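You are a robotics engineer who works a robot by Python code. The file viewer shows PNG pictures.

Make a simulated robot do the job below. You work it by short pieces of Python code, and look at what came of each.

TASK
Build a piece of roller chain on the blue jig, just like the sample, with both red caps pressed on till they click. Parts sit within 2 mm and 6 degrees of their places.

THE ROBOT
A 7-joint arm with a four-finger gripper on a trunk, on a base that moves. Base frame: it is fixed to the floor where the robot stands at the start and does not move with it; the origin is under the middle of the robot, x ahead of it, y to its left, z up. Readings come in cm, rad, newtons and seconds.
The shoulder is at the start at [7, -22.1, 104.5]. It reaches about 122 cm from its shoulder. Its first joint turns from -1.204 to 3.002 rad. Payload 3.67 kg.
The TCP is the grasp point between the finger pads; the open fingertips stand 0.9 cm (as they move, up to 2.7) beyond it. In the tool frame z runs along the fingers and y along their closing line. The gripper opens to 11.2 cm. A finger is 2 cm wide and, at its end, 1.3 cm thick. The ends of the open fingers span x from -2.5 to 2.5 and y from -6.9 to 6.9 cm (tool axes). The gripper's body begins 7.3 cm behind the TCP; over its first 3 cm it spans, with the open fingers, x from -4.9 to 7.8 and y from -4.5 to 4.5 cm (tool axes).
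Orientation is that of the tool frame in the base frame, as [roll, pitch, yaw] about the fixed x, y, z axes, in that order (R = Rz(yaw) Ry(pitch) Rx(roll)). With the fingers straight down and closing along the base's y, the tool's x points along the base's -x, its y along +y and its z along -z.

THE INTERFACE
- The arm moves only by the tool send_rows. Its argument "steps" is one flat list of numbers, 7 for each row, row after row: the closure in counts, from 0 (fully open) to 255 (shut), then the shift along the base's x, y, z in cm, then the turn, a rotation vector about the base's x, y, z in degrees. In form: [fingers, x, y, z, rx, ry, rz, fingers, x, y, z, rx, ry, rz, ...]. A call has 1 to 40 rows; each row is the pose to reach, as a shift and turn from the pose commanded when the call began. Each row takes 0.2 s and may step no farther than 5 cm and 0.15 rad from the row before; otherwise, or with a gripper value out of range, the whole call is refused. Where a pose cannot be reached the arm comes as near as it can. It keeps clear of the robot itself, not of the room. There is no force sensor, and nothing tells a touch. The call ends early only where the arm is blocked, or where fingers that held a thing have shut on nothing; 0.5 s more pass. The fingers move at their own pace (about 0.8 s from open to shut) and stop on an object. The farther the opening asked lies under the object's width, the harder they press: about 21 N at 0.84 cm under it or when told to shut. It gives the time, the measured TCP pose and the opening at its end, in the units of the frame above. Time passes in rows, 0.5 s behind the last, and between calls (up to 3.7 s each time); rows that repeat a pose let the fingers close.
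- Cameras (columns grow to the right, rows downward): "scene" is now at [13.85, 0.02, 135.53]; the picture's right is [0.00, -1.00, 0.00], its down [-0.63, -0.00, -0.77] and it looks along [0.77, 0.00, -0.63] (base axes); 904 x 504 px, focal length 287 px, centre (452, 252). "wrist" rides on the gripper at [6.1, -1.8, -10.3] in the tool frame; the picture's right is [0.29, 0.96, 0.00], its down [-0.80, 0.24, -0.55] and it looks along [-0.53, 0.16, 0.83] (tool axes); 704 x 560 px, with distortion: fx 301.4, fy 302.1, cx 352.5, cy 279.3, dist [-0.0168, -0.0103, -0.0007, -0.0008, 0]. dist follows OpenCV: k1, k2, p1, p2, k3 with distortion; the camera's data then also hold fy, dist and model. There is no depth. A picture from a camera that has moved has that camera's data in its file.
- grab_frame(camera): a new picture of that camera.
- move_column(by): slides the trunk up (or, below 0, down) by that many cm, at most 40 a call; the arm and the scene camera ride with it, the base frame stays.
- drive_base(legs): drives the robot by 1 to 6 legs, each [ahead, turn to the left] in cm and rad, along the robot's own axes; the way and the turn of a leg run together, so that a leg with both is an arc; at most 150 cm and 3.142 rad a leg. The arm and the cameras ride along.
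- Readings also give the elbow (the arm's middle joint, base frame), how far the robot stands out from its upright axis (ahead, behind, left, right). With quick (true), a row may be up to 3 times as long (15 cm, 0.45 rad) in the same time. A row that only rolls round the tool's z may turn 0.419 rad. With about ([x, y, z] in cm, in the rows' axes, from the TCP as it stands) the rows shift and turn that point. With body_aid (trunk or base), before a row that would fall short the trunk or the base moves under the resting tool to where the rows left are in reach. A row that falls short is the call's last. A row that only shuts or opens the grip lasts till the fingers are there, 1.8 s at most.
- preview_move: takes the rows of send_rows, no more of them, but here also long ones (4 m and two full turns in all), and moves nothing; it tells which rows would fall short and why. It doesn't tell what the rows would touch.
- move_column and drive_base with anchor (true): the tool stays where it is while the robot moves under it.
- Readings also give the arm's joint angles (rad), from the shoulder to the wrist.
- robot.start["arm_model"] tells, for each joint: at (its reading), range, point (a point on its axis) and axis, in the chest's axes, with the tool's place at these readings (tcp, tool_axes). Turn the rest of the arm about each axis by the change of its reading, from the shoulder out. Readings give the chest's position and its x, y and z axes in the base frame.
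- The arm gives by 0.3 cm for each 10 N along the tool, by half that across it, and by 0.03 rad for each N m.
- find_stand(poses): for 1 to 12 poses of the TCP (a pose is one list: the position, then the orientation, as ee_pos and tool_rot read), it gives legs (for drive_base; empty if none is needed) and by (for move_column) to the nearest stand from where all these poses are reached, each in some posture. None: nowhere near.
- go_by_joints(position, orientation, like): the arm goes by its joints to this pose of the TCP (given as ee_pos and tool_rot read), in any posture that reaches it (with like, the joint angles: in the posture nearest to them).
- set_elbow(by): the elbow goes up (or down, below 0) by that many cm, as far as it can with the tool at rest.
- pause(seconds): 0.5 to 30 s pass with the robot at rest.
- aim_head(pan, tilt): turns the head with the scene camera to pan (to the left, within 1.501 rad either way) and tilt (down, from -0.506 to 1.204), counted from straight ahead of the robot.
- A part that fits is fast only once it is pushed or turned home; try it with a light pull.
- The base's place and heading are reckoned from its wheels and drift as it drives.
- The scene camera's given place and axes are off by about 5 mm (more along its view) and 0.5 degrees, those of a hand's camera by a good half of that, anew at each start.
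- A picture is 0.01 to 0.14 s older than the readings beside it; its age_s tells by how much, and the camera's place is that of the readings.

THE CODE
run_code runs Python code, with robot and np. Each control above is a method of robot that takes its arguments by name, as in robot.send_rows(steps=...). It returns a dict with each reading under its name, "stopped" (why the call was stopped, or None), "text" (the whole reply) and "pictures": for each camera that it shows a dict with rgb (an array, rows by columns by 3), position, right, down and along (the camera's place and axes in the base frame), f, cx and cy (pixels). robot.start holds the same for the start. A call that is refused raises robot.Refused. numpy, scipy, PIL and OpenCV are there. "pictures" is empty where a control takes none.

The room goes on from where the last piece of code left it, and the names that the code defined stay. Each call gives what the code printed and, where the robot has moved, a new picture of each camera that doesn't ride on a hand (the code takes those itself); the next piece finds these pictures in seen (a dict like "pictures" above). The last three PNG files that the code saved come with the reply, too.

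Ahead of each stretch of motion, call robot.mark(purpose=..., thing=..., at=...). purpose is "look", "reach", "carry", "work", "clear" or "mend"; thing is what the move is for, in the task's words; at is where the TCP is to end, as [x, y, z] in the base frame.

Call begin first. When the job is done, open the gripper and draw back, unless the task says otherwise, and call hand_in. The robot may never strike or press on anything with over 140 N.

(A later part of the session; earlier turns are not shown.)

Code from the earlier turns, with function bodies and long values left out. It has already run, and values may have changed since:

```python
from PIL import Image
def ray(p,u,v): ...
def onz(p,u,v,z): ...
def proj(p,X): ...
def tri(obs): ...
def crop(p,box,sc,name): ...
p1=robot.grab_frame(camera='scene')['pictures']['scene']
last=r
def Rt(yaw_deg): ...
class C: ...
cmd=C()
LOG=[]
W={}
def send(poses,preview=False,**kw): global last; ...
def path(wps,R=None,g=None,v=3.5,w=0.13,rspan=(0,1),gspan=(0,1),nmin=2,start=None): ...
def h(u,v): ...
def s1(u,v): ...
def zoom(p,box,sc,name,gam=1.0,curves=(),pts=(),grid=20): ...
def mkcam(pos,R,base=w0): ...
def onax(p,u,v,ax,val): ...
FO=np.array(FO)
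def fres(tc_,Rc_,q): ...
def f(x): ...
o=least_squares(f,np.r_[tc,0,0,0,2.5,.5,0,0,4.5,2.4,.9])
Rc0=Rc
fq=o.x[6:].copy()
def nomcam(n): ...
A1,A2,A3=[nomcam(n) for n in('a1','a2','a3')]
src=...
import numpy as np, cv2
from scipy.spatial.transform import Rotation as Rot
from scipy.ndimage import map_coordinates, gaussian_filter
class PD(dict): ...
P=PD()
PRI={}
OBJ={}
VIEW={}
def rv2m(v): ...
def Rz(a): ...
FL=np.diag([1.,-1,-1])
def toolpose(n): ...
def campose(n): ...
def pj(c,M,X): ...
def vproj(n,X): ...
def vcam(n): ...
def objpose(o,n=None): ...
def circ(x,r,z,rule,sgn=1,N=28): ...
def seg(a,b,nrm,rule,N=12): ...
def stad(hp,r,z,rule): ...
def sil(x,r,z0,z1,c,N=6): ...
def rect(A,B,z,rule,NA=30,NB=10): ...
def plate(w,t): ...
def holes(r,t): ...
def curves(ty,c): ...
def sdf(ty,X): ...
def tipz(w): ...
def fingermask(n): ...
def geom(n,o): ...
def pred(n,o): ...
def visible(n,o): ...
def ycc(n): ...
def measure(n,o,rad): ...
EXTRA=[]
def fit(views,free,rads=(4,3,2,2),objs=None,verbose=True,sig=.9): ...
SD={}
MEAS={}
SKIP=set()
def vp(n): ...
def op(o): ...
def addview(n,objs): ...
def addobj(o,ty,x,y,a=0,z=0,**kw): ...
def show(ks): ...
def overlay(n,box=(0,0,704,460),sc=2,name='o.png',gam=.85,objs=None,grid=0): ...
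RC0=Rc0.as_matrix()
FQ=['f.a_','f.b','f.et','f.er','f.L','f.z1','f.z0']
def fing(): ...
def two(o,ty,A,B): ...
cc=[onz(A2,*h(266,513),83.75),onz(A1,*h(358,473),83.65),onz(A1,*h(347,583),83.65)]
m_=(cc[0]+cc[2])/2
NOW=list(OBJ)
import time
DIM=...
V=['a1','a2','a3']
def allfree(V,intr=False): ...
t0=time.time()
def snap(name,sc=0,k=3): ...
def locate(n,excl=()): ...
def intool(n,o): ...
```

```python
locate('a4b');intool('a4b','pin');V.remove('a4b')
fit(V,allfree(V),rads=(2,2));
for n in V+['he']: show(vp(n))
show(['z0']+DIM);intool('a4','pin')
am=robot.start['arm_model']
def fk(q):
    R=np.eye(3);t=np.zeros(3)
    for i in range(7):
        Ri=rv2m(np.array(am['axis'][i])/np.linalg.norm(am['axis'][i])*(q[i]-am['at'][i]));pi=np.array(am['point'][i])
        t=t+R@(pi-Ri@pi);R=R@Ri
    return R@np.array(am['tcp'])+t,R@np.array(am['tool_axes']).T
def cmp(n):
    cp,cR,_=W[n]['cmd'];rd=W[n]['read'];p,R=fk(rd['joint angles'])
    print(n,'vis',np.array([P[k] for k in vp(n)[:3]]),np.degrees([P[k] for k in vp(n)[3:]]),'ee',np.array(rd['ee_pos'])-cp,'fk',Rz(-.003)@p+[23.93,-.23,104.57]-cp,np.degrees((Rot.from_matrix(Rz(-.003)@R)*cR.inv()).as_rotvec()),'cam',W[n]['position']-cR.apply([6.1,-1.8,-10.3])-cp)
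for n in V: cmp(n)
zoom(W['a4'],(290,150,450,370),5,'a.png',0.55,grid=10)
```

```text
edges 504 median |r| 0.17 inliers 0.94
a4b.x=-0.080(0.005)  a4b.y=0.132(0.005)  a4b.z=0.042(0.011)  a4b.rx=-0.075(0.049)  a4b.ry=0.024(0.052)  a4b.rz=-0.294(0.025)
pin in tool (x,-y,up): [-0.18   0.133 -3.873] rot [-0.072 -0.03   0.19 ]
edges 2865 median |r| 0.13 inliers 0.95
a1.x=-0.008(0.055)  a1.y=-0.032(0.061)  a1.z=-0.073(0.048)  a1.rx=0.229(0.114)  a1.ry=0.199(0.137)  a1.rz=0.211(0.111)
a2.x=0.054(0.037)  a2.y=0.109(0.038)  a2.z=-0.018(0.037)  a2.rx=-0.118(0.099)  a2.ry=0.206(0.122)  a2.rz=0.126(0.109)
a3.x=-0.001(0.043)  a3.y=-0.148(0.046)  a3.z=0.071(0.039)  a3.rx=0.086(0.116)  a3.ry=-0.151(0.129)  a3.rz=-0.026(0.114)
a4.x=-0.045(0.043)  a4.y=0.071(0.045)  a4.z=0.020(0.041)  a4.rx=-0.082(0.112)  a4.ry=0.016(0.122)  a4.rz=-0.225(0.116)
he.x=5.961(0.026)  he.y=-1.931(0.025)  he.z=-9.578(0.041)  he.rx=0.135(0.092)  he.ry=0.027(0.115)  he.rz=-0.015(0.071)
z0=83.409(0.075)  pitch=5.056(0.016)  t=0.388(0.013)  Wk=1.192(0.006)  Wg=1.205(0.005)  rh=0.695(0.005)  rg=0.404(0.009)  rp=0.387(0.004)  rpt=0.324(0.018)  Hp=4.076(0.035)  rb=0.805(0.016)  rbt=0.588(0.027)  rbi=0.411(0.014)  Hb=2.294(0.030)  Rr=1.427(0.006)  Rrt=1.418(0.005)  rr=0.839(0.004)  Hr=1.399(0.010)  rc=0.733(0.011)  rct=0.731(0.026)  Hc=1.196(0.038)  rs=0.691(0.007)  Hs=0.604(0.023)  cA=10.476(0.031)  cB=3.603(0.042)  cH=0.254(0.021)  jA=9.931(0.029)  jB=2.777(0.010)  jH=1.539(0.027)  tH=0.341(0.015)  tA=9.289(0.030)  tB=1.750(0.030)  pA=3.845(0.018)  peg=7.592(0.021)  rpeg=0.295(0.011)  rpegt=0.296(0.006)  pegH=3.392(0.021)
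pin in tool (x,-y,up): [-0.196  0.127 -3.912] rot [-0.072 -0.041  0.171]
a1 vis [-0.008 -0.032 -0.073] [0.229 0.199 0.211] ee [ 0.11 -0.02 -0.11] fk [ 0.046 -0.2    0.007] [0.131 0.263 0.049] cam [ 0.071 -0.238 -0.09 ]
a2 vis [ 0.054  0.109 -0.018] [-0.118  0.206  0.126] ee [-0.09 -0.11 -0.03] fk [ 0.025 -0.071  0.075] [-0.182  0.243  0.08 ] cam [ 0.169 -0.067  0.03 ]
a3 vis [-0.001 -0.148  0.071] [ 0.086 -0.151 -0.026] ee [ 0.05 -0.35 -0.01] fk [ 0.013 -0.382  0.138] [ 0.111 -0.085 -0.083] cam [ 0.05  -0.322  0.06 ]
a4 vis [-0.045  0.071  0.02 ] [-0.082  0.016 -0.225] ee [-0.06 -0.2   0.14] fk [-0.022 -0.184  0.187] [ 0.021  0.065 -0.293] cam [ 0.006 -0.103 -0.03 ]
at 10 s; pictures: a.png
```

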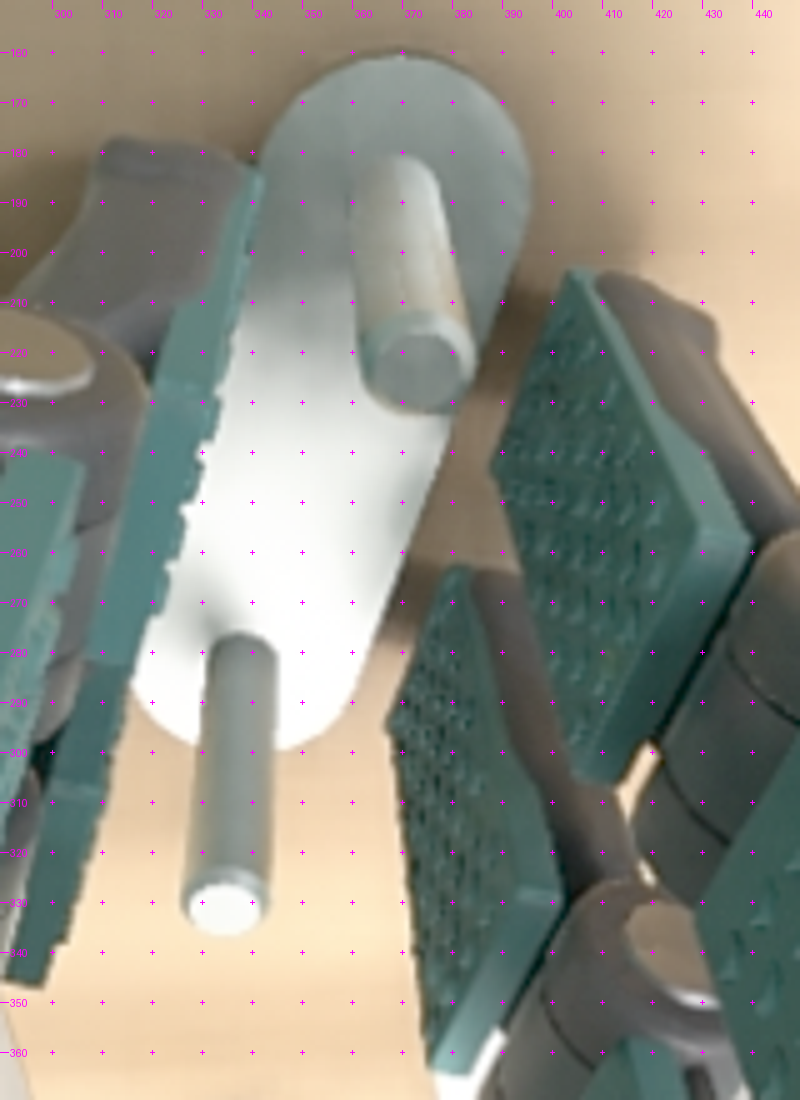

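```python
def fkpose(rd):
    p,R=fk(rd['joint angles']); return Rz(-.003)@p+np.array([23.93-.015,-.23+.21,104.57-.1+(-rd['trunk travel left (down, up)'][0]-49.3)]),Rz(-.003)@R
def addview(n,objs,init=True):
    VIEW[n]=list(objs);cp,cR,_=W[n]['cmd'];p,R=fkpose(W[n]['read'])
    d=np.r_[p-cp,(Rot.from_matrix(R)*cR.inv()).as_rotvec()]
    for k,v in zip(vp(n),d):
        PRI[k]=(v,.0012 if '.r' in k else .04)
        if init:P[k]=v
for n in V: addview(n,VIEW[n],False)
fit(V,allfree(V),rads=(2,2));show(['z0']+DIM);show(vp('he'));intool('a4','pin')
tp=cmd.p+[.063,-.22,0]
r=send([(215,tp,cmd.R),(255,tp,cmd.R),(255,tp,cmd.R)])
print('fk err',fkpose(r)[0]-cmd.p)
def hold(o,new,x=0,y=0,a=0,z=0):
    addobj(new,OBJ[o]['ty'],x,y,a,z,held=True);NOW.remove(o);NOW.append(new)
hold('pin','pinH',z=-3.9)
locate('a5');fit(['a5'],op('pinH'),objs=['pinH']);show(op('pinH'));overlay('a5')
```

```text
edges 2866 median |r| 0.13 inliers 0.95
z0=83.396(0.055)  pitch=5.060(0.011)  t=0.389(0.013)  Wk=1.194(0.005)  Wg=1.206(0.005)  rh=0.696(0.005)  rg=0.403(0.009)  rp=0.388(0.004)  rpt=0.316(0.017)  Hp=4.093(0.033)  rb=0.806(0.016)  rbt=0.584(0.028)  rbi=0.411(0.014)  Hb=2.294(0.029)  Rr=1.430(0.005)  Rrt=1.421(0.004)  rr=0.840(0.003)  Hr=1.399(0.010)  rc=0.734(0.011)  rct=0.731(0.025)  Hc=1.200(0.037)  rs=0.692(0.007)  Hs=0.605(0.022)  cA=10.491(0.022)  cB=3.601(0.041)  cH=0.258(0.020)  jA=9.934(0.020)  jB=2.781(0.008)  jH=1.543(0.025)  tH=0.341(0.015)  tA=9.303(0.023)  tB=1.750(0.030)  pA=3.845(0.016)  peg=7.599(0.014)  rpeg=0.298(0.011)  rpegt=0.297(0.006)  pegH=3.393(0.018)
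he.x=5.967(0.023)  he.y=-1.937(0.014)  he.z=-9.574(0.036)  he.rx=0.123(0.044)  he.ry=-0.011(0.065)  he.rz=-0.045(0.053)
pin in tool (x,-y,up): [-0.208  0.123 -3.933] rot [-0.081  0.035  0.185]
t 10.9 cmd [ 75.993 -24.13   87.3  ] yaw 139.70 g 255 | ee [75.97, -24.15, 87.4] [179.966  -0.115 139.343] w 0.82 stopped None
fk err [-0.12   0.128  0.176]
edges 378 median |r| 0.16 inliers 0.97
a5.x=-0.110(0.006)  a5.y=0.092(0.006)  a5.z=0.118(0.015)  a5.rx=-0.003(0.055)  a5.ry=0.072(0.047)  a5.rz=-0.298(0.028)
edges 25 median |r| 0.22 inliers 0.96
pinH.x=-0.113(0.013)  pinH.y=-0.015(0.930)  pinH.a=0.392(21.061)
at 11 s; pictures: scene, o.png
```

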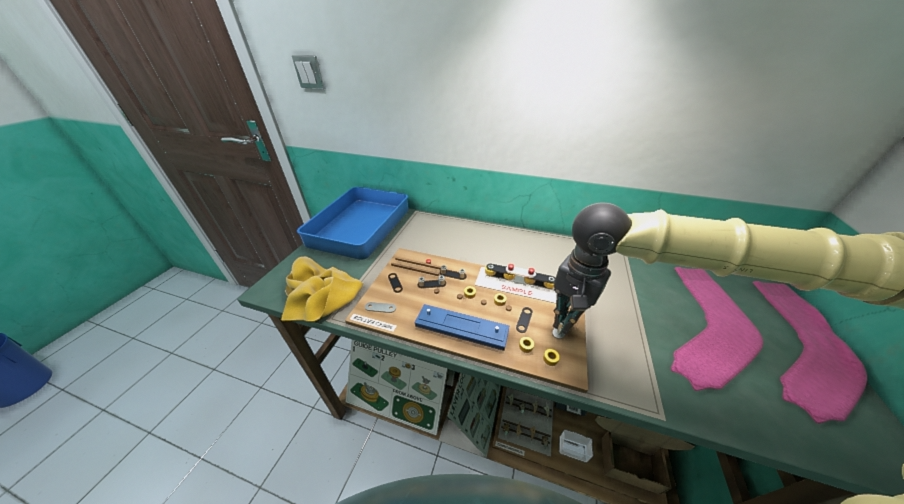

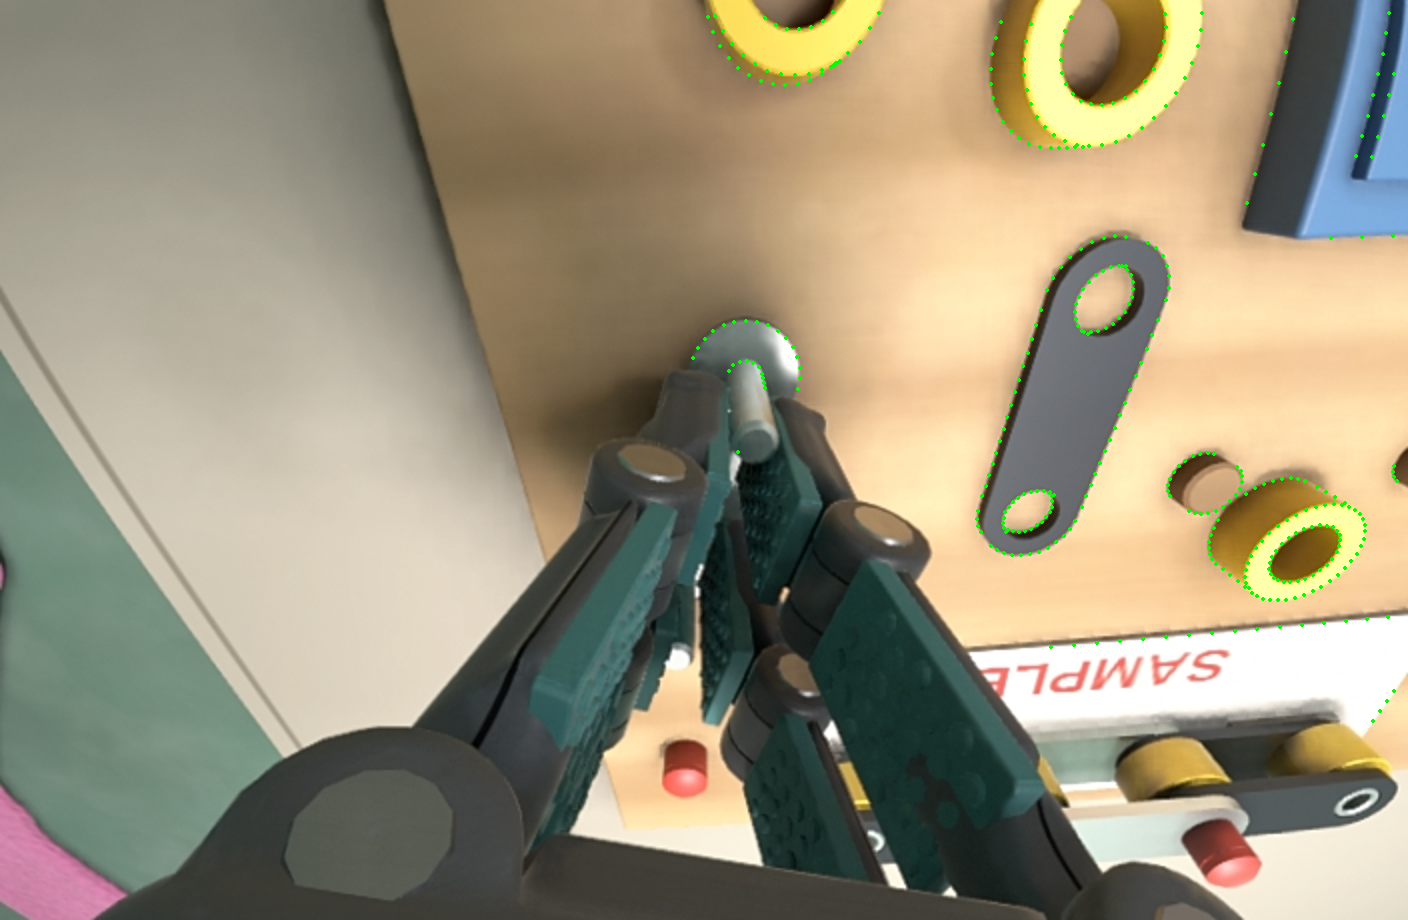

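```python
P['pinH.z']=P['z0']-toolpose('a5')[0][2];PRI['pinH.a']=(0,.005);PRI['pinH.y']=(0,.05)
fit(['a5'],op('pinH'),objs=['pinH']);show(op('pinH')+['pinH.z'])
def jig(x,y=0,z=0): return np.array([P['jig.x'],P['jig.y'],P['z0']+z])+Rz(P['jig.a'])@[x,y,0]
JA=np.degrees(P['jig.a'])
tgt=jig(-P['pinH.x'],-P['pinH.y'],P['jH']-P['pinH.z']);print(tgt)
robot.mark(purpose='carry',thing='pin link (grey plate with two pins)',at=list(tgt))
def arc(p1,top,up=2.0,dn=2.0):
    # smooth lift - travel - descend polyline
    p0_=cmd.p;t=np.linspace(0,1,41)[1:]
    def ss(x): x=np.clip(x,0,1);return x*x*(3-2*x)
    out=[]
    for t_ in t:
        s_=ss((t_-.12)/.74)
        z=p0_[2]+(top-p0_[2])*np.sin(min(t_/.35,1)*np.pi/2) if t_<.65 else p1[2]+(top-p1[2])*np.sin((1-t_)/.35*np.pi/2)
        out.append([*(p0_[:2]+(np.array(p1[:2])-p0_[:2])*s_),z])
    return out
rows=path(arc(tgt+[0,0,.9],93.5),Rt(JA),255,rspan=(.12,.88))
for g_,p_,R_ in rows: print(p_,round(R_.as_euler('xyz',degrees=True)[2],1))
r=send(rows)
locate('a6');fit(['a6'],op('pinH'),objs=['pinH']);show(op('pinH'));overlay('a6')
for l in LOG: print(l[3]['joint angles'],fkpose(l[3])[0]-l[0])
```

```text
edges 25 median |r| 0.18 inliers 0.96
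pinH.x=-0.134(0.011)  pinH.y=-0.011(0.017)  pinH.a=-0.015(0.278)  pinH.z=-4.023(0.000)
[75.843 -1.643 88.962]
[ 75.993 -24.13   87.611] 139.7
[ 75.993 -24.13   88.542] 139.7
[ 75.993 -24.13   90.095] 139.7
[ 75.988 -23.453  92.092] 135.5
[ 75.974 -21.282  93.236] 128.1
[ 75.958 -18.818  93.5  ] 120.7
[ 75.941 -16.333  93.5  ] 113.2
[ 75.924 -13.849  93.5  ] 105.8
[ 75.908 -11.365  93.5  ] 98.4
[75.891 -8.881 93.5  ] 91.0
[75.875 -6.397 93.5  ] 83.5
[75.858 -3.92  93.35 ] 76.1
[75.845 -1.914 92.581] 71.9
[75.843 -1.643 91.104] 71.9
[75.843 -1.643 90.172] 71.9
[75.843 -1.643 89.862] 71.9
t 14.4 cmd [75.843 -1.643 89.862] yaw 71.93 g 255 | ee [75.96, -1.71, 89.81] [-179.794    0.057   71.734] w 0.82 stopped None
edges 312 median |r| 0.23 inliers 0.89
a6.x=-0.015(0.008)  a6.y=0.139(0.009)  a6.z=-0.075(0.017)  a6.rx=-0.006(0.051)  a6.ry=0.158(0.055)  a6.rz=-0.171(0.036)
edges 26 median |r| 0.12 inliers 0.92
pinH.x=-0.125(0.011)  pinH.y=-0.006(0.016)  pinH.a=-0.008(0.278)
[1.951, 0.356, 1.543, 1.93, 1.946, 1.543, -1.372] [ 0.031  0.01  -0.093]
[1.913, 0.74, 1.447, 2.185, 1.843, 1.52, -1.288] [ 0.01   0.139 -0.025]
[1.944, 1.129, 1.377, 2.337, 1.784, 1.564, -1.253] [-0.002 -0.172  0.038]
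[1.881, 1.119, 1.347, 2.351, 1.707, 1.517, -1.223] [-0.037  0.026  0.087]
[1.883, 1.122, 1.347, 2.351, 1.709, 1.518, -1.227] [-0.12   0.128  0.176]
[1.958, 0.6, 1.337, 2.244, 1.819, 1.368, 0.326] [-0.027  0.176 -0.065]
at 14 s; pictures: scene, o.png
```

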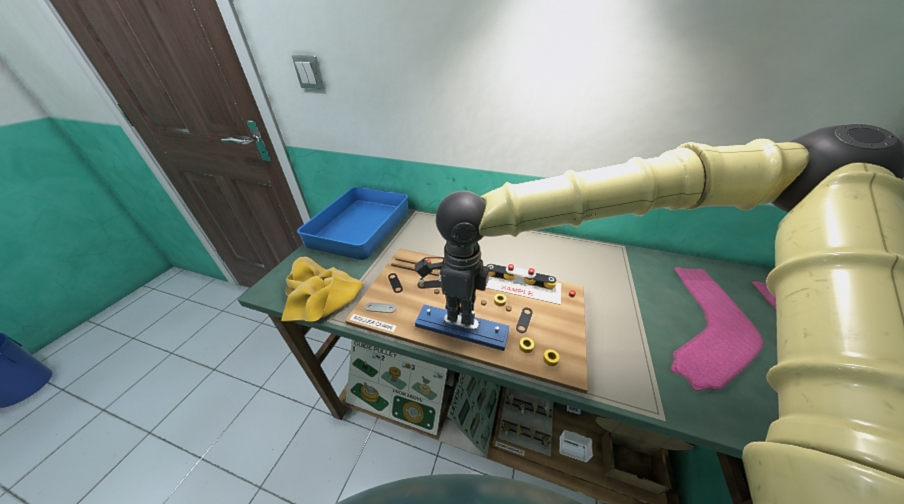

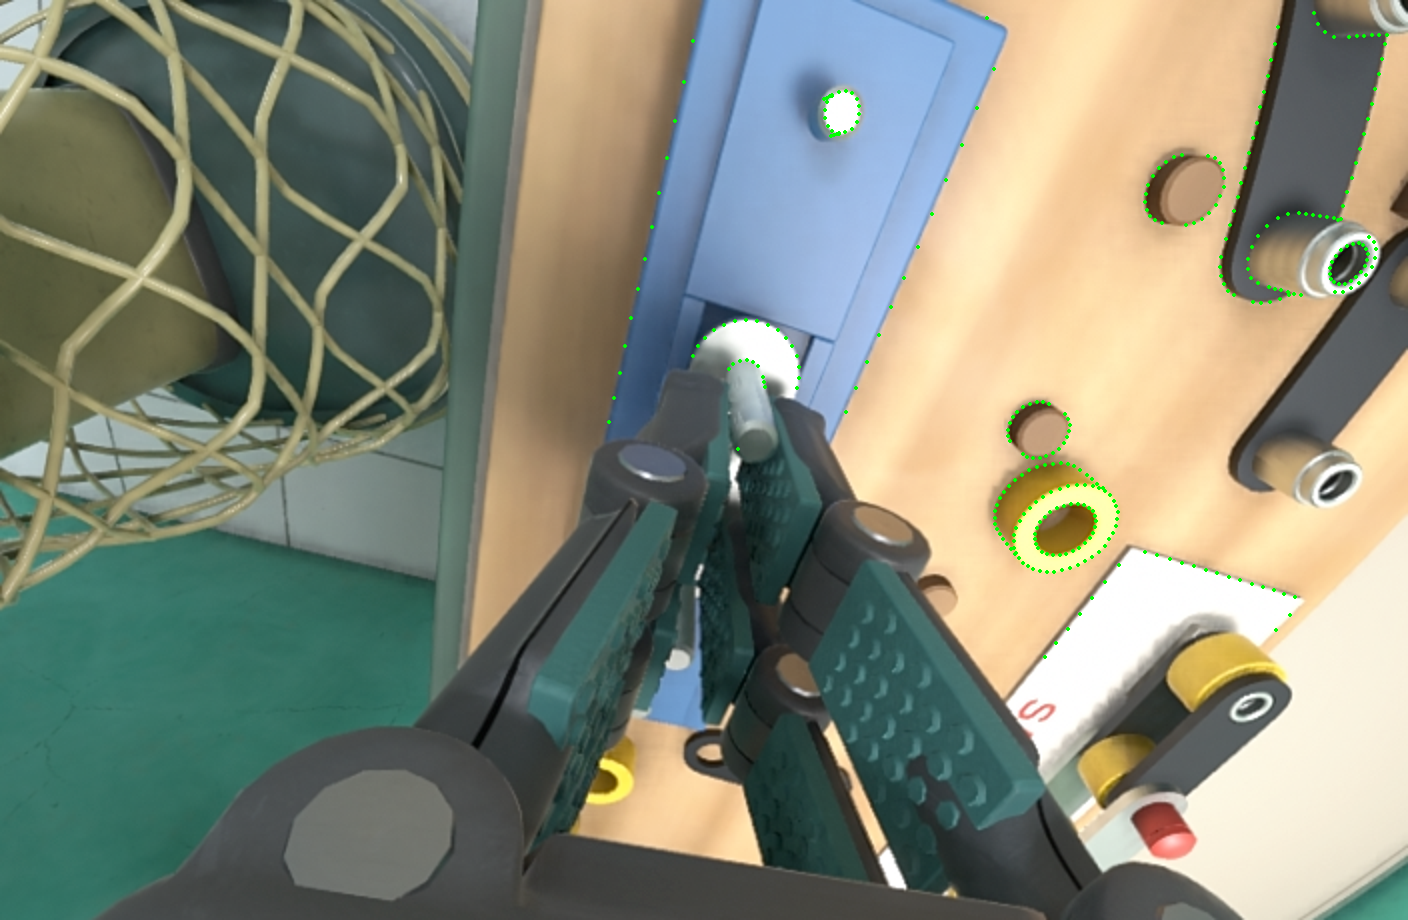

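```python
c6=vcam('a6');zb=P['z0']+P['Hb']
two('b2','bushlink',onz(vcam('a1'),*h(419,555),zb),onz(c6,*h(1338,482),zb))
NOW.append('b2')
for n in('a1','a6'):VIEW[n].append('b2')
fit(['a1','a6'],op('b2'),objs=['b2'],rads=(5,4,3))
fit(V,allfree(V),rads=(3,2,2));show(['z0']+DIM);show(vp('he'));show(vp('a6'));show(op('pinH'));show(op('jig'));show(op('b1'));show(op('b2'))
def injig(n,o):
    q,R=objpose(o,n);J=Rz(P['jig.a']);d=J.T@(q-jig(0));e=Rot.from_matrix(J.T@R).as_euler('xyz',degrees=True)
    print(o,'in jig:',d,'rot',e);return d,e
d,e=injig('a6','pinH')
for n,q in(('a2',(533.5,97)),('a2',(513,147.5)),('a2',(395,66)),('a2',(383.5,121))):
    print(Rz(P['jig.a']).T@(onz(vcam(n),*q,P['z0']+P['jH']+.3)-jig(0)))
overlay('a6',(560,0,704,270),5,'a.png')
```

```text
b2 [91.946 -2.305 85.689] [92.016 -2.281 85.689] 0.07430173415656514
edges 27 median |r| 1.07 inliers 0.37
edges 3630 median |r| 0.14 inliers 0.95
z0=83.401(0.042)  pitch=5.059(0.009)  t=0.399(0.011)  Wk=1.191(0.004)  Wg=1.204(0.004)  rh=0.698(0.004)  rg=0.403(0.009)  rp=0.388(0.004)  rpt=0.323(0.017)  Hp=4.093(0.033)  rb=0.800(0.009)  rbt=0.626(0.015)  rbi=0.423(0.009)  Hb=2.297(0.016)  Rr=1.427(0.004)  Rrt=1.422(0.003)  rr=0.839(0.003)  Hr=1.406(0.008)  rc=0.732(0.011)  rct=0.731(0.025)  Hc=1.207(0.037)  rs=0.690(0.006)  Hs=0.616(0.019)  cA=10.486(0.018)  cB=3.609(0.028)  cH=0.271(0.017)  jA=9.920(0.016)  jB=2.778(0.007)  jH=1.551(0.023)  tH=0.343(0.012)  tA=9.305(0.020)  tB=1.750(0.030)  pA=3.839(0.015)  peg=7.594(0.011)  rpeg=0.295(0.009)  rpegt=0.299(0.005)  pegH=3.394(0.017)
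he.x=5.972(0.020)  he.y=-1.931(0.013)  he.z=-9.567(0.031)  he.rx=0.142(0.040)  he.ry=-0.049(0.054)  he.rz=-0.032(0.050)
a6.x=-0.016(0.025)  a6.y=0.151(0.027)  a6.z=-0.062(0.024)  a6.rx=0.031(0.060)  a6.ry=0.110(0.061)  a6.rz=-0.168(0.050)
pinH.x=-0.129(0.017)  pinH.y=-0.006(0.016)  pinH.a=-0.009(0.278)
jig.x=75.812(0.024)  jig.y=-1.764(0.022)  jig.a=71.927(0.063)
b1.x=89.292(0.035)  b1.y=5.444(0.029)  b1.a=95.297(0.210)
b2.x=91.884(0.055)  b2.y=-2.412(0.039)  b2.a=-162.342(0.919)
pinH in jig: [0.134 0.071 2.376] rot [ 0.115  0.005 -0.172]
[3.781 1.284 1.851]
[ 3.811 -1.263  1.851]
[-3.748  1.256  1.851]
[-3.763 -1.268  1.851]
at 14 s; pictures: a.png
```

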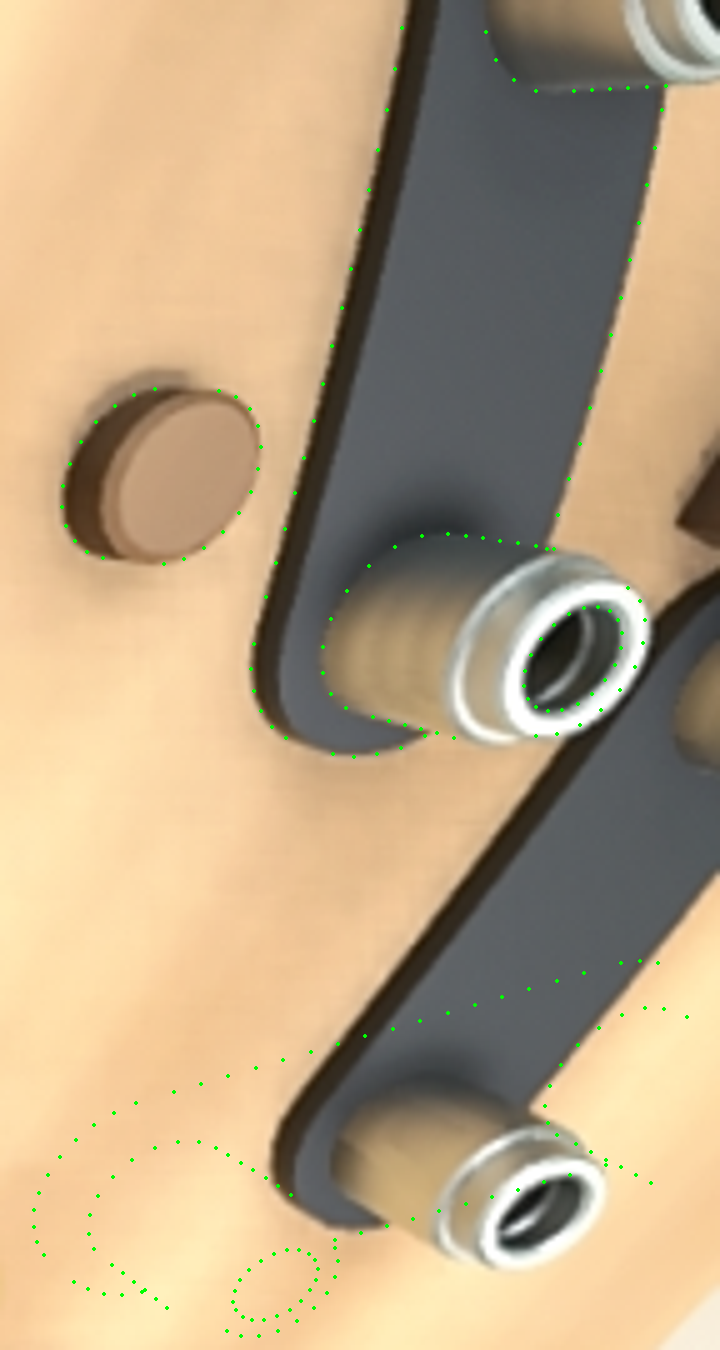

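```python
A_=onz(p1,*s1(619,160),zb);B_=onz(p1,*s1(712,181),zb);dv=(A_-B_)[:2];dv/=np.linalg.norm(dv)
two('b2','bushlink',np.array([91.98,-2.29])+dv*5.06,[91.98,-2.29])
fit(['a1','a6'],op('b2'),objs=['b2'],rads=(5,4,3,2));show(op('b2'))
def corr(d,e,goal,dz):
    J=Rz(P['jig.a']);return cmd.p+J@[goal[0]-d[0],goal[1]-d[1],0]+[0,0,dz],Rot.from_euler('z',-e[2],degrees=True)*cmd.R
tp,tR=corr(d,e,(0,0),-.33)
r=send(path([tp],tR))
locate('a7');d,e=injig('a7','pinH');print(r['joint angles'],fkpose(r)[0]-cmd.p)
```

```text
b2 [93.582  2.51 ] [91.98, -2.29] 5.06
edges 86 median |r| 0.12 inliers 0.90
b2.x=92.795(0.012)  b2.y=0.034(0.010)  b2.a=72.491(0.368)
t 15.3 cmd [75.869 -1.793 89.532] yaw 72.11 g 255 | ee [75.87, -1.74, 89.44] [-179.794    0.057   71.734] w 0.82 stopped None
edges 379 median |r| 0.16 inliers 0.92
a7.x=-0.096(0.007)  a7.y=0.095(0.009)  a7.z=-0.078(0.016)  a7.rx=-0.040(0.049)  a7.ry=0.138(0.051)  a7.rz=-0.307(0.031)
pinH in jig: [-0.084  0.059  2.03 ] rot [ 0.119  0.081 -0.138]
[1.955, 0.604, 1.332, 2.248, 1.813, 1.367, 0.325] [-0.106  0.06  -0.093]
at 15 s; pictures: scene
```

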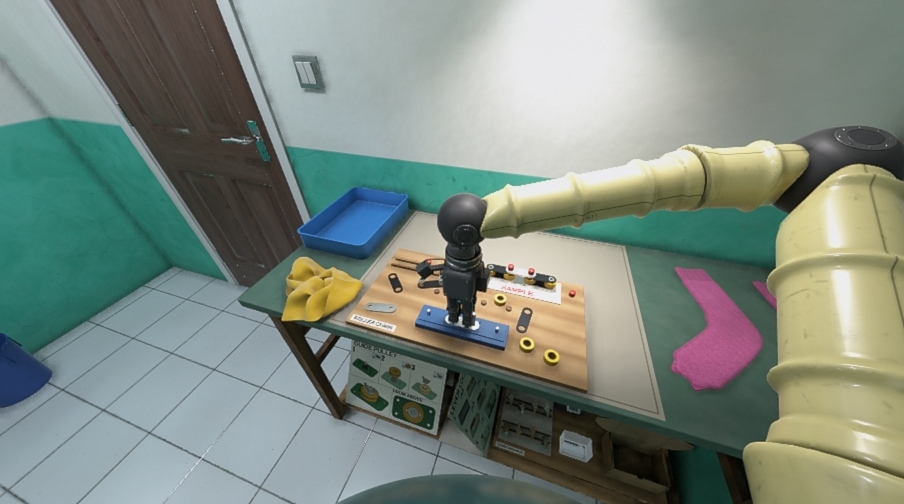

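```python
tp,tR=corr(d,e,(0,0),-.08)
r=send([(255,tp,tR)])
locate('a8');d,e=injig('a8','pinH');print(r['joint angles'],fkpose(r)[0]-cmd.p)
```

```text
t 15.7 cmd [75.951 -1.731 89.452] yaw 72.24 g 255 | ee [75.89, -1.81, 89.4] [-179.794    0.057   71.734] w 0.82 stopped None
edges 386 median |r| 0.16 inliers 0.92
a8.x=-0.038(0.007)  a8.y=0.063(0.009)  a8.z=0.006(0.016)  a8.rx=-0.046(0.048)  a8.ry=0.122(0.051)  a8.rz=-0.476(0.031)
pinH in jig: [-0.012 -0.066  2.034] rot [ 0.102  0.082 -0.17 ]
[1.955, 0.602, 1.332, 2.244, 1.813, 1.367, 0.323] [-0.022  0.088  0.019]
at 16 s; pictures: scene
```

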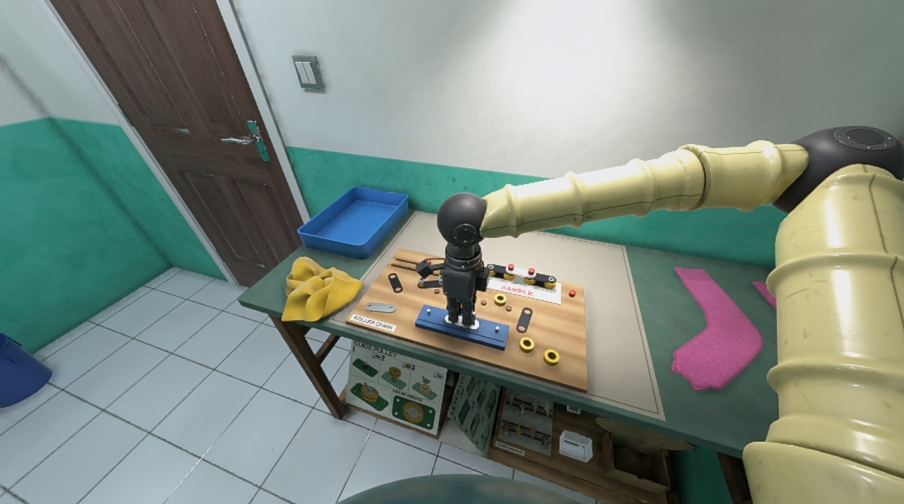

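```python
def jac(q):
    p0_,R0=fk(q);J=np.zeros((6,7))
    for i in range(7):
        q2=np.array(q,float);q2[i]+=1e-5;p,R=fk(q2);J[:,i]=np.r_[p-p0_,Rot.from_matrix(R@np.linalg.inv(R0)).as_rotvec()]/1e-5
    return J
print(jac(LOG[-1][3]['joint angles']))
for i in range(1,len(LOG)):
    q=np.array(LOG[i][3]['joint angles']);q0=np.array(LOG[i-1][3]['joint angles']);J=jac(q)
    tw=np.r_[LOG[i][0]-LOG[i-1][0],(LOG[i][1]*LOG[i-1][1].inv()).as_rotvec()]
    n=V[i];err=np.array([P[k] for k in vp(n)])
    print(n,'asked',np.round(np.linalg.pinv(J)@tw*1000,1),'got',np.round((q-q0)*1000),'err',np.round(np.linalg.pinv(J)@err*1000,1))
print(np.linalg.svd(J)[2][-1])
for l in LOG[-3:]: print(l[3]['text'])
```

```text
[[ 15.009  19.166   2.11  -50.933 -21.681   0.179   0.002]
 [  0.    -36.128  25.388  -4.488  -0.174 -22.149   0.005]
 [ 45.039   7.75   41.303 -11.941   0.034   0.004  -0.   ]
 [ -0.      0.375   0.764  -0.24   -0.008  -1.     -0.001]
 [ -1.     -0.     -0.566   0.195   0.979  -0.008  -0.001]
 [  0.     -0.927   0.309   0.951  -0.203   0.002  -1.   ]]
a2 asked [ -40.2  404.8 -107.4  181.5 -130.2   -4.4    0.7] got [ -38.  384.  -96.  255. -103.  -23.   84.] err [-0.5 -4.5 -0.2 -4.5  4.   2.5 -1.2]
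a3 asked [ 18.6 394.2 -54.2  84.4 -73.7  84.3 -31. ] got [ 31. 389. -70. 152. -59.  44.  35.] err [ 1.3  5.1  1.2  0.4  1.1 -0.1 -2.8]
a4 asked [-56.3  -7.8 -40.   10.1 -80.5 -51.5  21.6] got [-63. -10. -30.  14. -77. -47.  30.] err [ 0.7 -1.2  0.3  0.7  2.4  0.9  6.6]
a5 asked [ 0.2  4.2 -0.4 -1.6 -0.5  1.2 -5.6] got [ 2.  3.  0.  0.  2.  1. -4.] err [ 2.  -1.4  1.4  1.6  4.3  1.3  7.9]
a6 asked [  73.7 -506.1   12.9 -220.3  122.4 -130.5 1421.4] got [  75. -522.  -10. -107.  110. -150. 1553.] err [-1.3 -3.2 -0.  -1.7  1.  -1.3  4.1]
a7 asked [-3.8  2.7 -3.9  2.  -6.5 -2.3 -3.5] got [-3.  4. -5.  4. -6. -1. -1.] err [-0.7 -2.6 -0.6  0.1  1.3 -0.8  7.4]
a8 asked [-1.5 -1.5 -0.6 -2.  -1.5 -0.5 -2.8] got [ 0. -2.  0. -4.  0.  0. -2.] err [ 0.4 -1.9 -0.2 -1.   2.6  0.2  8.5]
[ 0.564 -0.113 -0.594  0.     0.228 -0.498 -0.126]
time: 14.4
ee_pos: [75.96, -1.71, 89.81]
tool_rot: [-3.138, 0.001, 1.252]
gripper_width: 0.82
joint angles: [1.958, 0.6, 1.337, 2.244, 1.819, 1.368, 0.326]
elbow: [72.64, -48.88, 120.47]
joints allow a turn about the tool's z of: [3.491, -3.316]
trunk travel left (down, up): [-49.3, 34.7]
robot x, y, heading: [24.02, 0.01, 0.0]
stands out: [59.2, 28.0, 30.0, 57.0]
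chest position: [23.9, -0.18, 104.6]
chest axes: [[1.0, -0.0029, -0.0004], [0.0029, 1.0, 0.0005], [0.0004, -0.0005, 1.0]]
head pan, tilt: [0.003, 0.686]
time: 15.3
ee_pos: [75.87, -1.74, 89.44]
tool_rot: [-3.138, 0.001, 1.252]
gripper_width: 0.82
joint angles: [1.955, 0.604, 1.332, 2.248, 1.813, 1.367, 0.325]
elbow: [72.75, -49.25, 120.34]
joints allow a turn about the tool's z of: [3.491, -3.316]
trunk travel left (down, up): [-49.3, 34.7]
robot x, y, heading: [24.02, 0.01, 0.0]
stands out: [59.1, 28.0, 30.0, 57.2]
chest position: [23.88, -0.16, 104.6]
chest axes: [[1.0, -0.0029, -0.0002], [0.0029, 1.0, 0.0003], [0.0002, -0.0003, 1.0]]
head pan, tilt: [0.003, 0.686]
time: 15.7
ee_pos: [75.89, -1.81, 89.4]
tool_rot: [-3.138, 0.001, 1.252]
gripper_width: 0.82
joint angles: [1.955, 0.602, 1.332, 2.244, 1.813, 1.367, 0.323]
elbow: [72.75, -49.25, 120.34]
joints allow a turn about the tool's z of: [3.491, -3.316]
trunk travel left (down, up): [-49.3, 34.7]
robot x, y, heading: [24.02, 0.01, 0.0]
stands out: [59.2, 28.0, 30.0, 57.1]
chest position: [23.89, -0.15, 104.6]
chest axes: [[1.0, -0.003, -0.0003], [0.003, 1.0, 0.0003], [0.0003, -0.0003, 1.0]]
head pan, tilt: [0.003, 0.686]
at 16 s; pictures: none, as the robot has not moved
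```

```python
tp,_=corr(d*.5,e,(0,0),-.48)
r=send(path([tp],nmin=3))
locate('a9');fit(['a9'],op('pinH'),objs=['pinH']);show(op('pinH'));d,e=injig('a9','pinH');print(r['joint angles'],fkpose(r)[0]-cmd.p)
def side(ims,name):
    o_=Image.new('RGB',(sum(i.width for i in ims),max(i.height for i in ims)));x=0
    for i in ims:o_.paste(i,(x,0));x+=i.width
    o_.save(name)
side([zoom(W[n],(315,130,435,350),5,None,.8,grid=10) for n in('a8','a9')],'a.png')
```

```text
t 16.5 cmd [75.922 -1.715 88.972] yaw 72.24 g 255 | ee [75.98, -1.8, 89.41] [179.794  -0.172  71.734] w 0.82 stopped None
edges 382 median |r| 0.14 inliers 0.93
a9.x=-0.030(0.007)  a9.y=0.037(0.009)  a9.z=0.403(0.016)  a9.rx=0.018(0.048)  a9.ry=-0.250(0.051)  a9.rz=-0.472(0.032)
edges 25 median |r| 0.10 inliers 0.92
pinH.x=-0.126(0.011)  pinH.y=-0.019(0.016)  pinH.a=-0.028(0.278)
pinH in jig: [-0.014 -0.084  1.95 ] rot [-0.233 -0.094 -0.183]
[1.955, 0.602, 1.33, 2.248, 1.805, 1.363, 0.326] [-0.028  0.094  0.369]
at 17 s; pictures: scene, a.png
```

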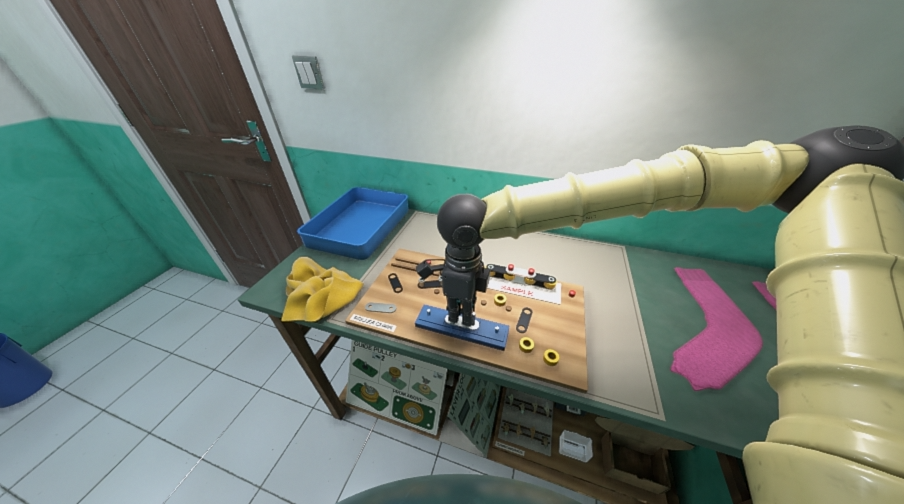

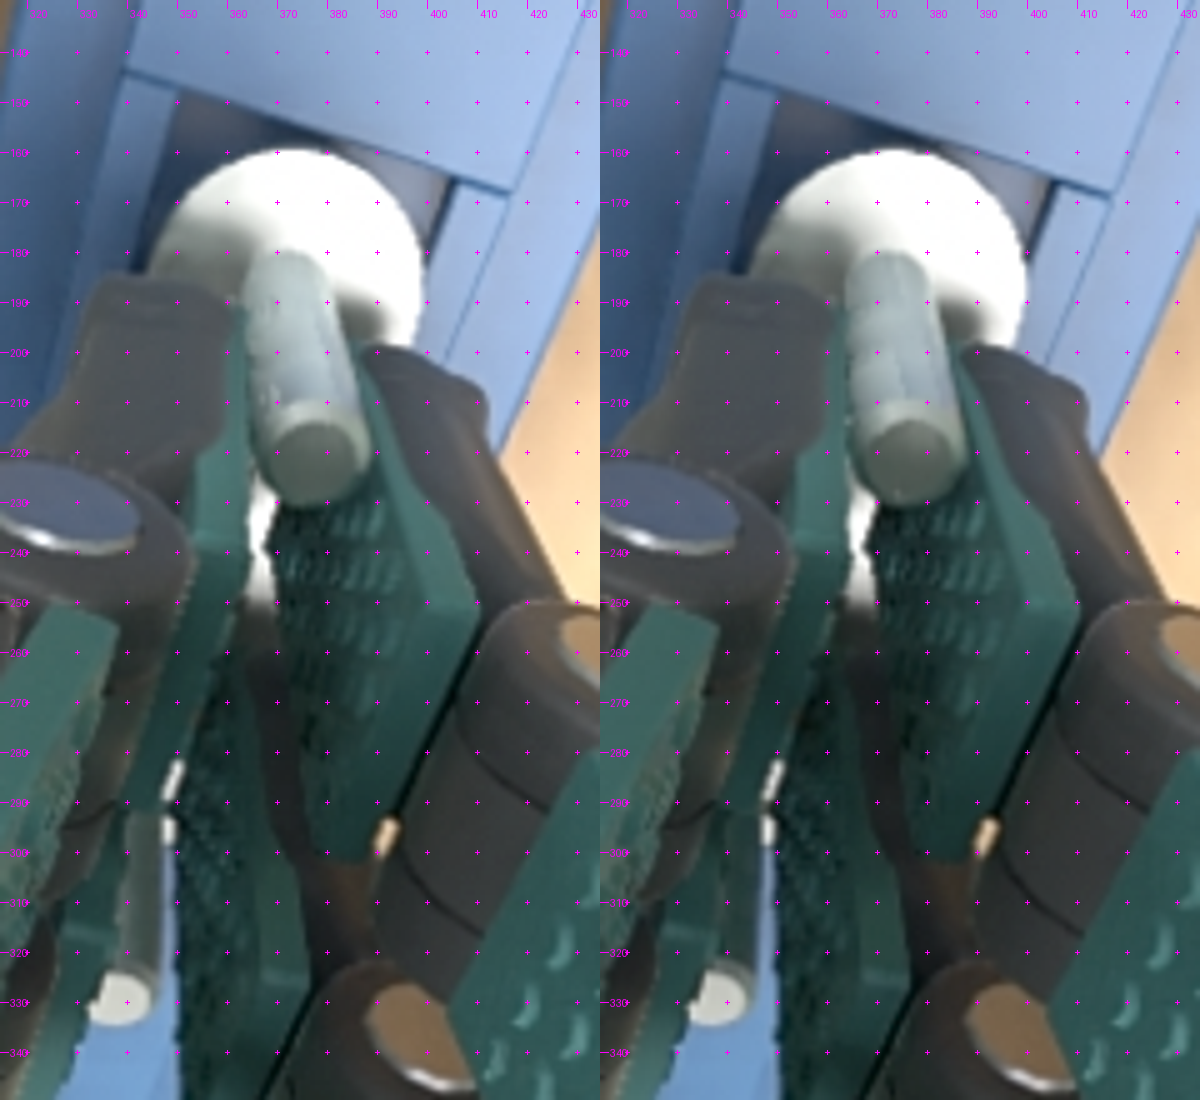

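```python
J_=Rz(P['jig.a']);b=cmd.p.copy()
r=send([(255,b+J_@[0,.03,0]+[0,0,.27],cmd.R),(255,b+J_@[0.01,.11,0]+[0,0,.25],cmd.R),(255,b+J_@[0.01,.09,0]+[0,0,.15],cmd.R)])
locate('a10');fit(['a10'],op('pinH'),objs=['pinH']);show(op('pinH'));d,e=injig('a10','pinH');print(r['joint angles'],fkpose(r)[0]-cmd.p)
side([zoom(W[n],(315,130,435,350),5,None,.8,grid=10) for n in('a9','a10')],'a.png')
```

```text
t 17.2 cmd [75.839 -1.678 89.122] yaw 72.24 g 255 | ee [75.88, -1.75, 89.14] [-179.851    0.057   71.849] w 0.82 stopped None
edges 371 median |r| 0.15 inliers 0.94
a10.x=-0.022(0.007)  a10.y=0.069(0.008)  a10.z=0.100(0.016)  a10.rx=-0.048(0.048)  a10.ry=0.164(0.051)  a10.rz=-0.450(0.031)
edges 25 median |r| 0.09 inliers 0.96
pinH.x=-0.126(0.011)  pinH.y=-0.021(0.016)  pinH.a=-0.030(0.278)
pinH in jig: [0.015 0.033 1.798] rot [ 0.141  0.096 -0.164]
[1.953, 0.6, 1.328, 2.246, 1.81, 1.363, 0.326] [-0.025  0.086  0.054]
at 17 s; pictures: scene, a.png
```

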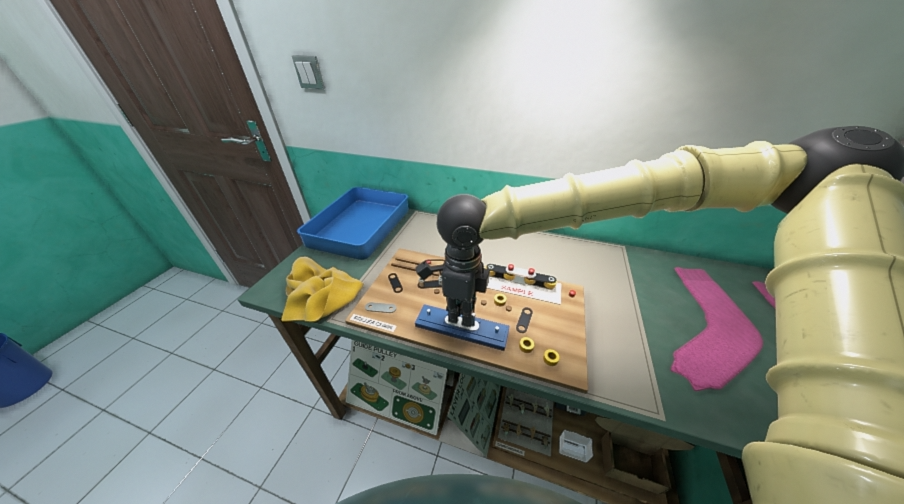

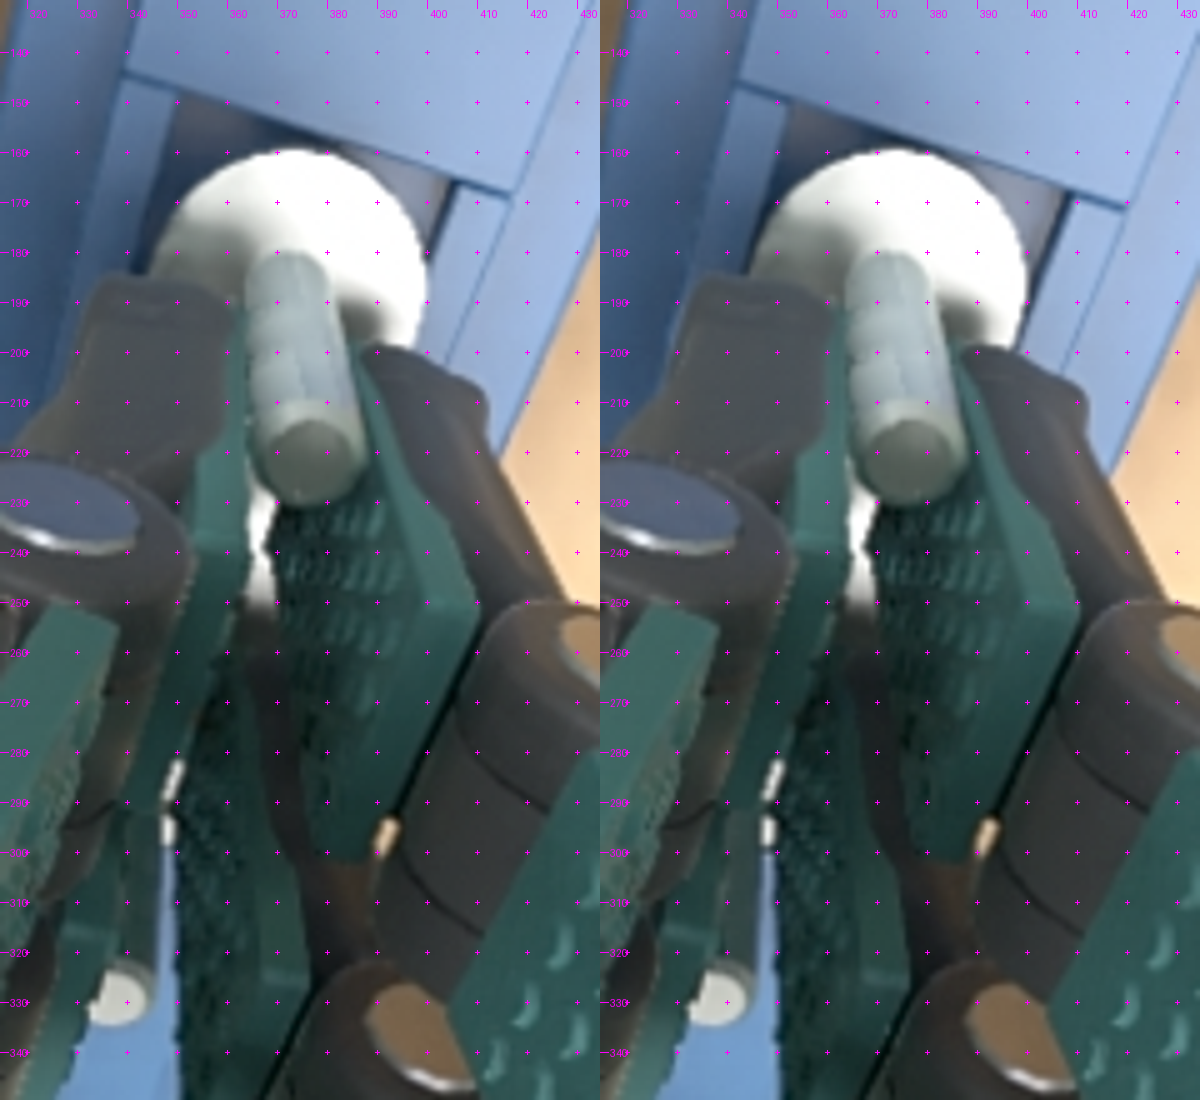

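```python
tp,_=corr(d*.8,e,(0,0),-.24)
r=send([(255,tp,cmd.R)])
print(fkpose(r)[0]-cmd.p)
robot.mark(purpose='clear',thing='pin link (grey plate with two pins)',at=list(cmd.p+[0,0,4]))
r=send([(187,tp,cmd.R)])
def place(held,new,x,z,**kw):
    q=jig(x);addobj(new,OBJ[held]['ty'],q[0],q[1],np.degrees(P['jig.a']),z,**kw);NOW.remove(held);NOW.append(new)
place('pinH','pinJ',0,0,on=['jH'],more=['pinJ.z']);PRI['pinJ.z']=(0,.05)
locate('a11',excl=['pinJ']);fit(['a11'],op('pinJ')+['pinJ.z'],objs=['pinJ']);injig('a11','pinJ');overlay('a11');print(r['joint angles'])
```

```text
t 17.7 cmd [75.86  -1.698 88.882] yaw 72.24 g 255 | ee [75.92, -1.7, 88.97] [-179.851   -0.057   71.849] w 0.82 stopped None
[-0.098  0.157  0.099]
t 18.3 cmd [75.86  -1.698 88.882] yaw 72.24 g 187 | ee [75.84, -1.8, 88.88] [-179.737   -0.172   71.734] w 2.99 stopped None
edges 475 median |r| 0.17 inliers 0.91
a11.x=-0.016(0.006)  a11.y=0.081(0.007)  a11.z=0.001(0.010)  a11.rx=0.235(0.044)  a11.ry=0.153(0.038)  a11.rz=-0.420(0.026)
edges 119 median |r| 0.16 inliers 0.93
pinJ in jig: [0.048 0.034 1.59 ] rot [ 0.     0.    -0.094]
[1.948, 0.602, 1.325, 2.248, 1.803, 1.356, 0.326]
at 18 s; pictures: scene, o.png
```

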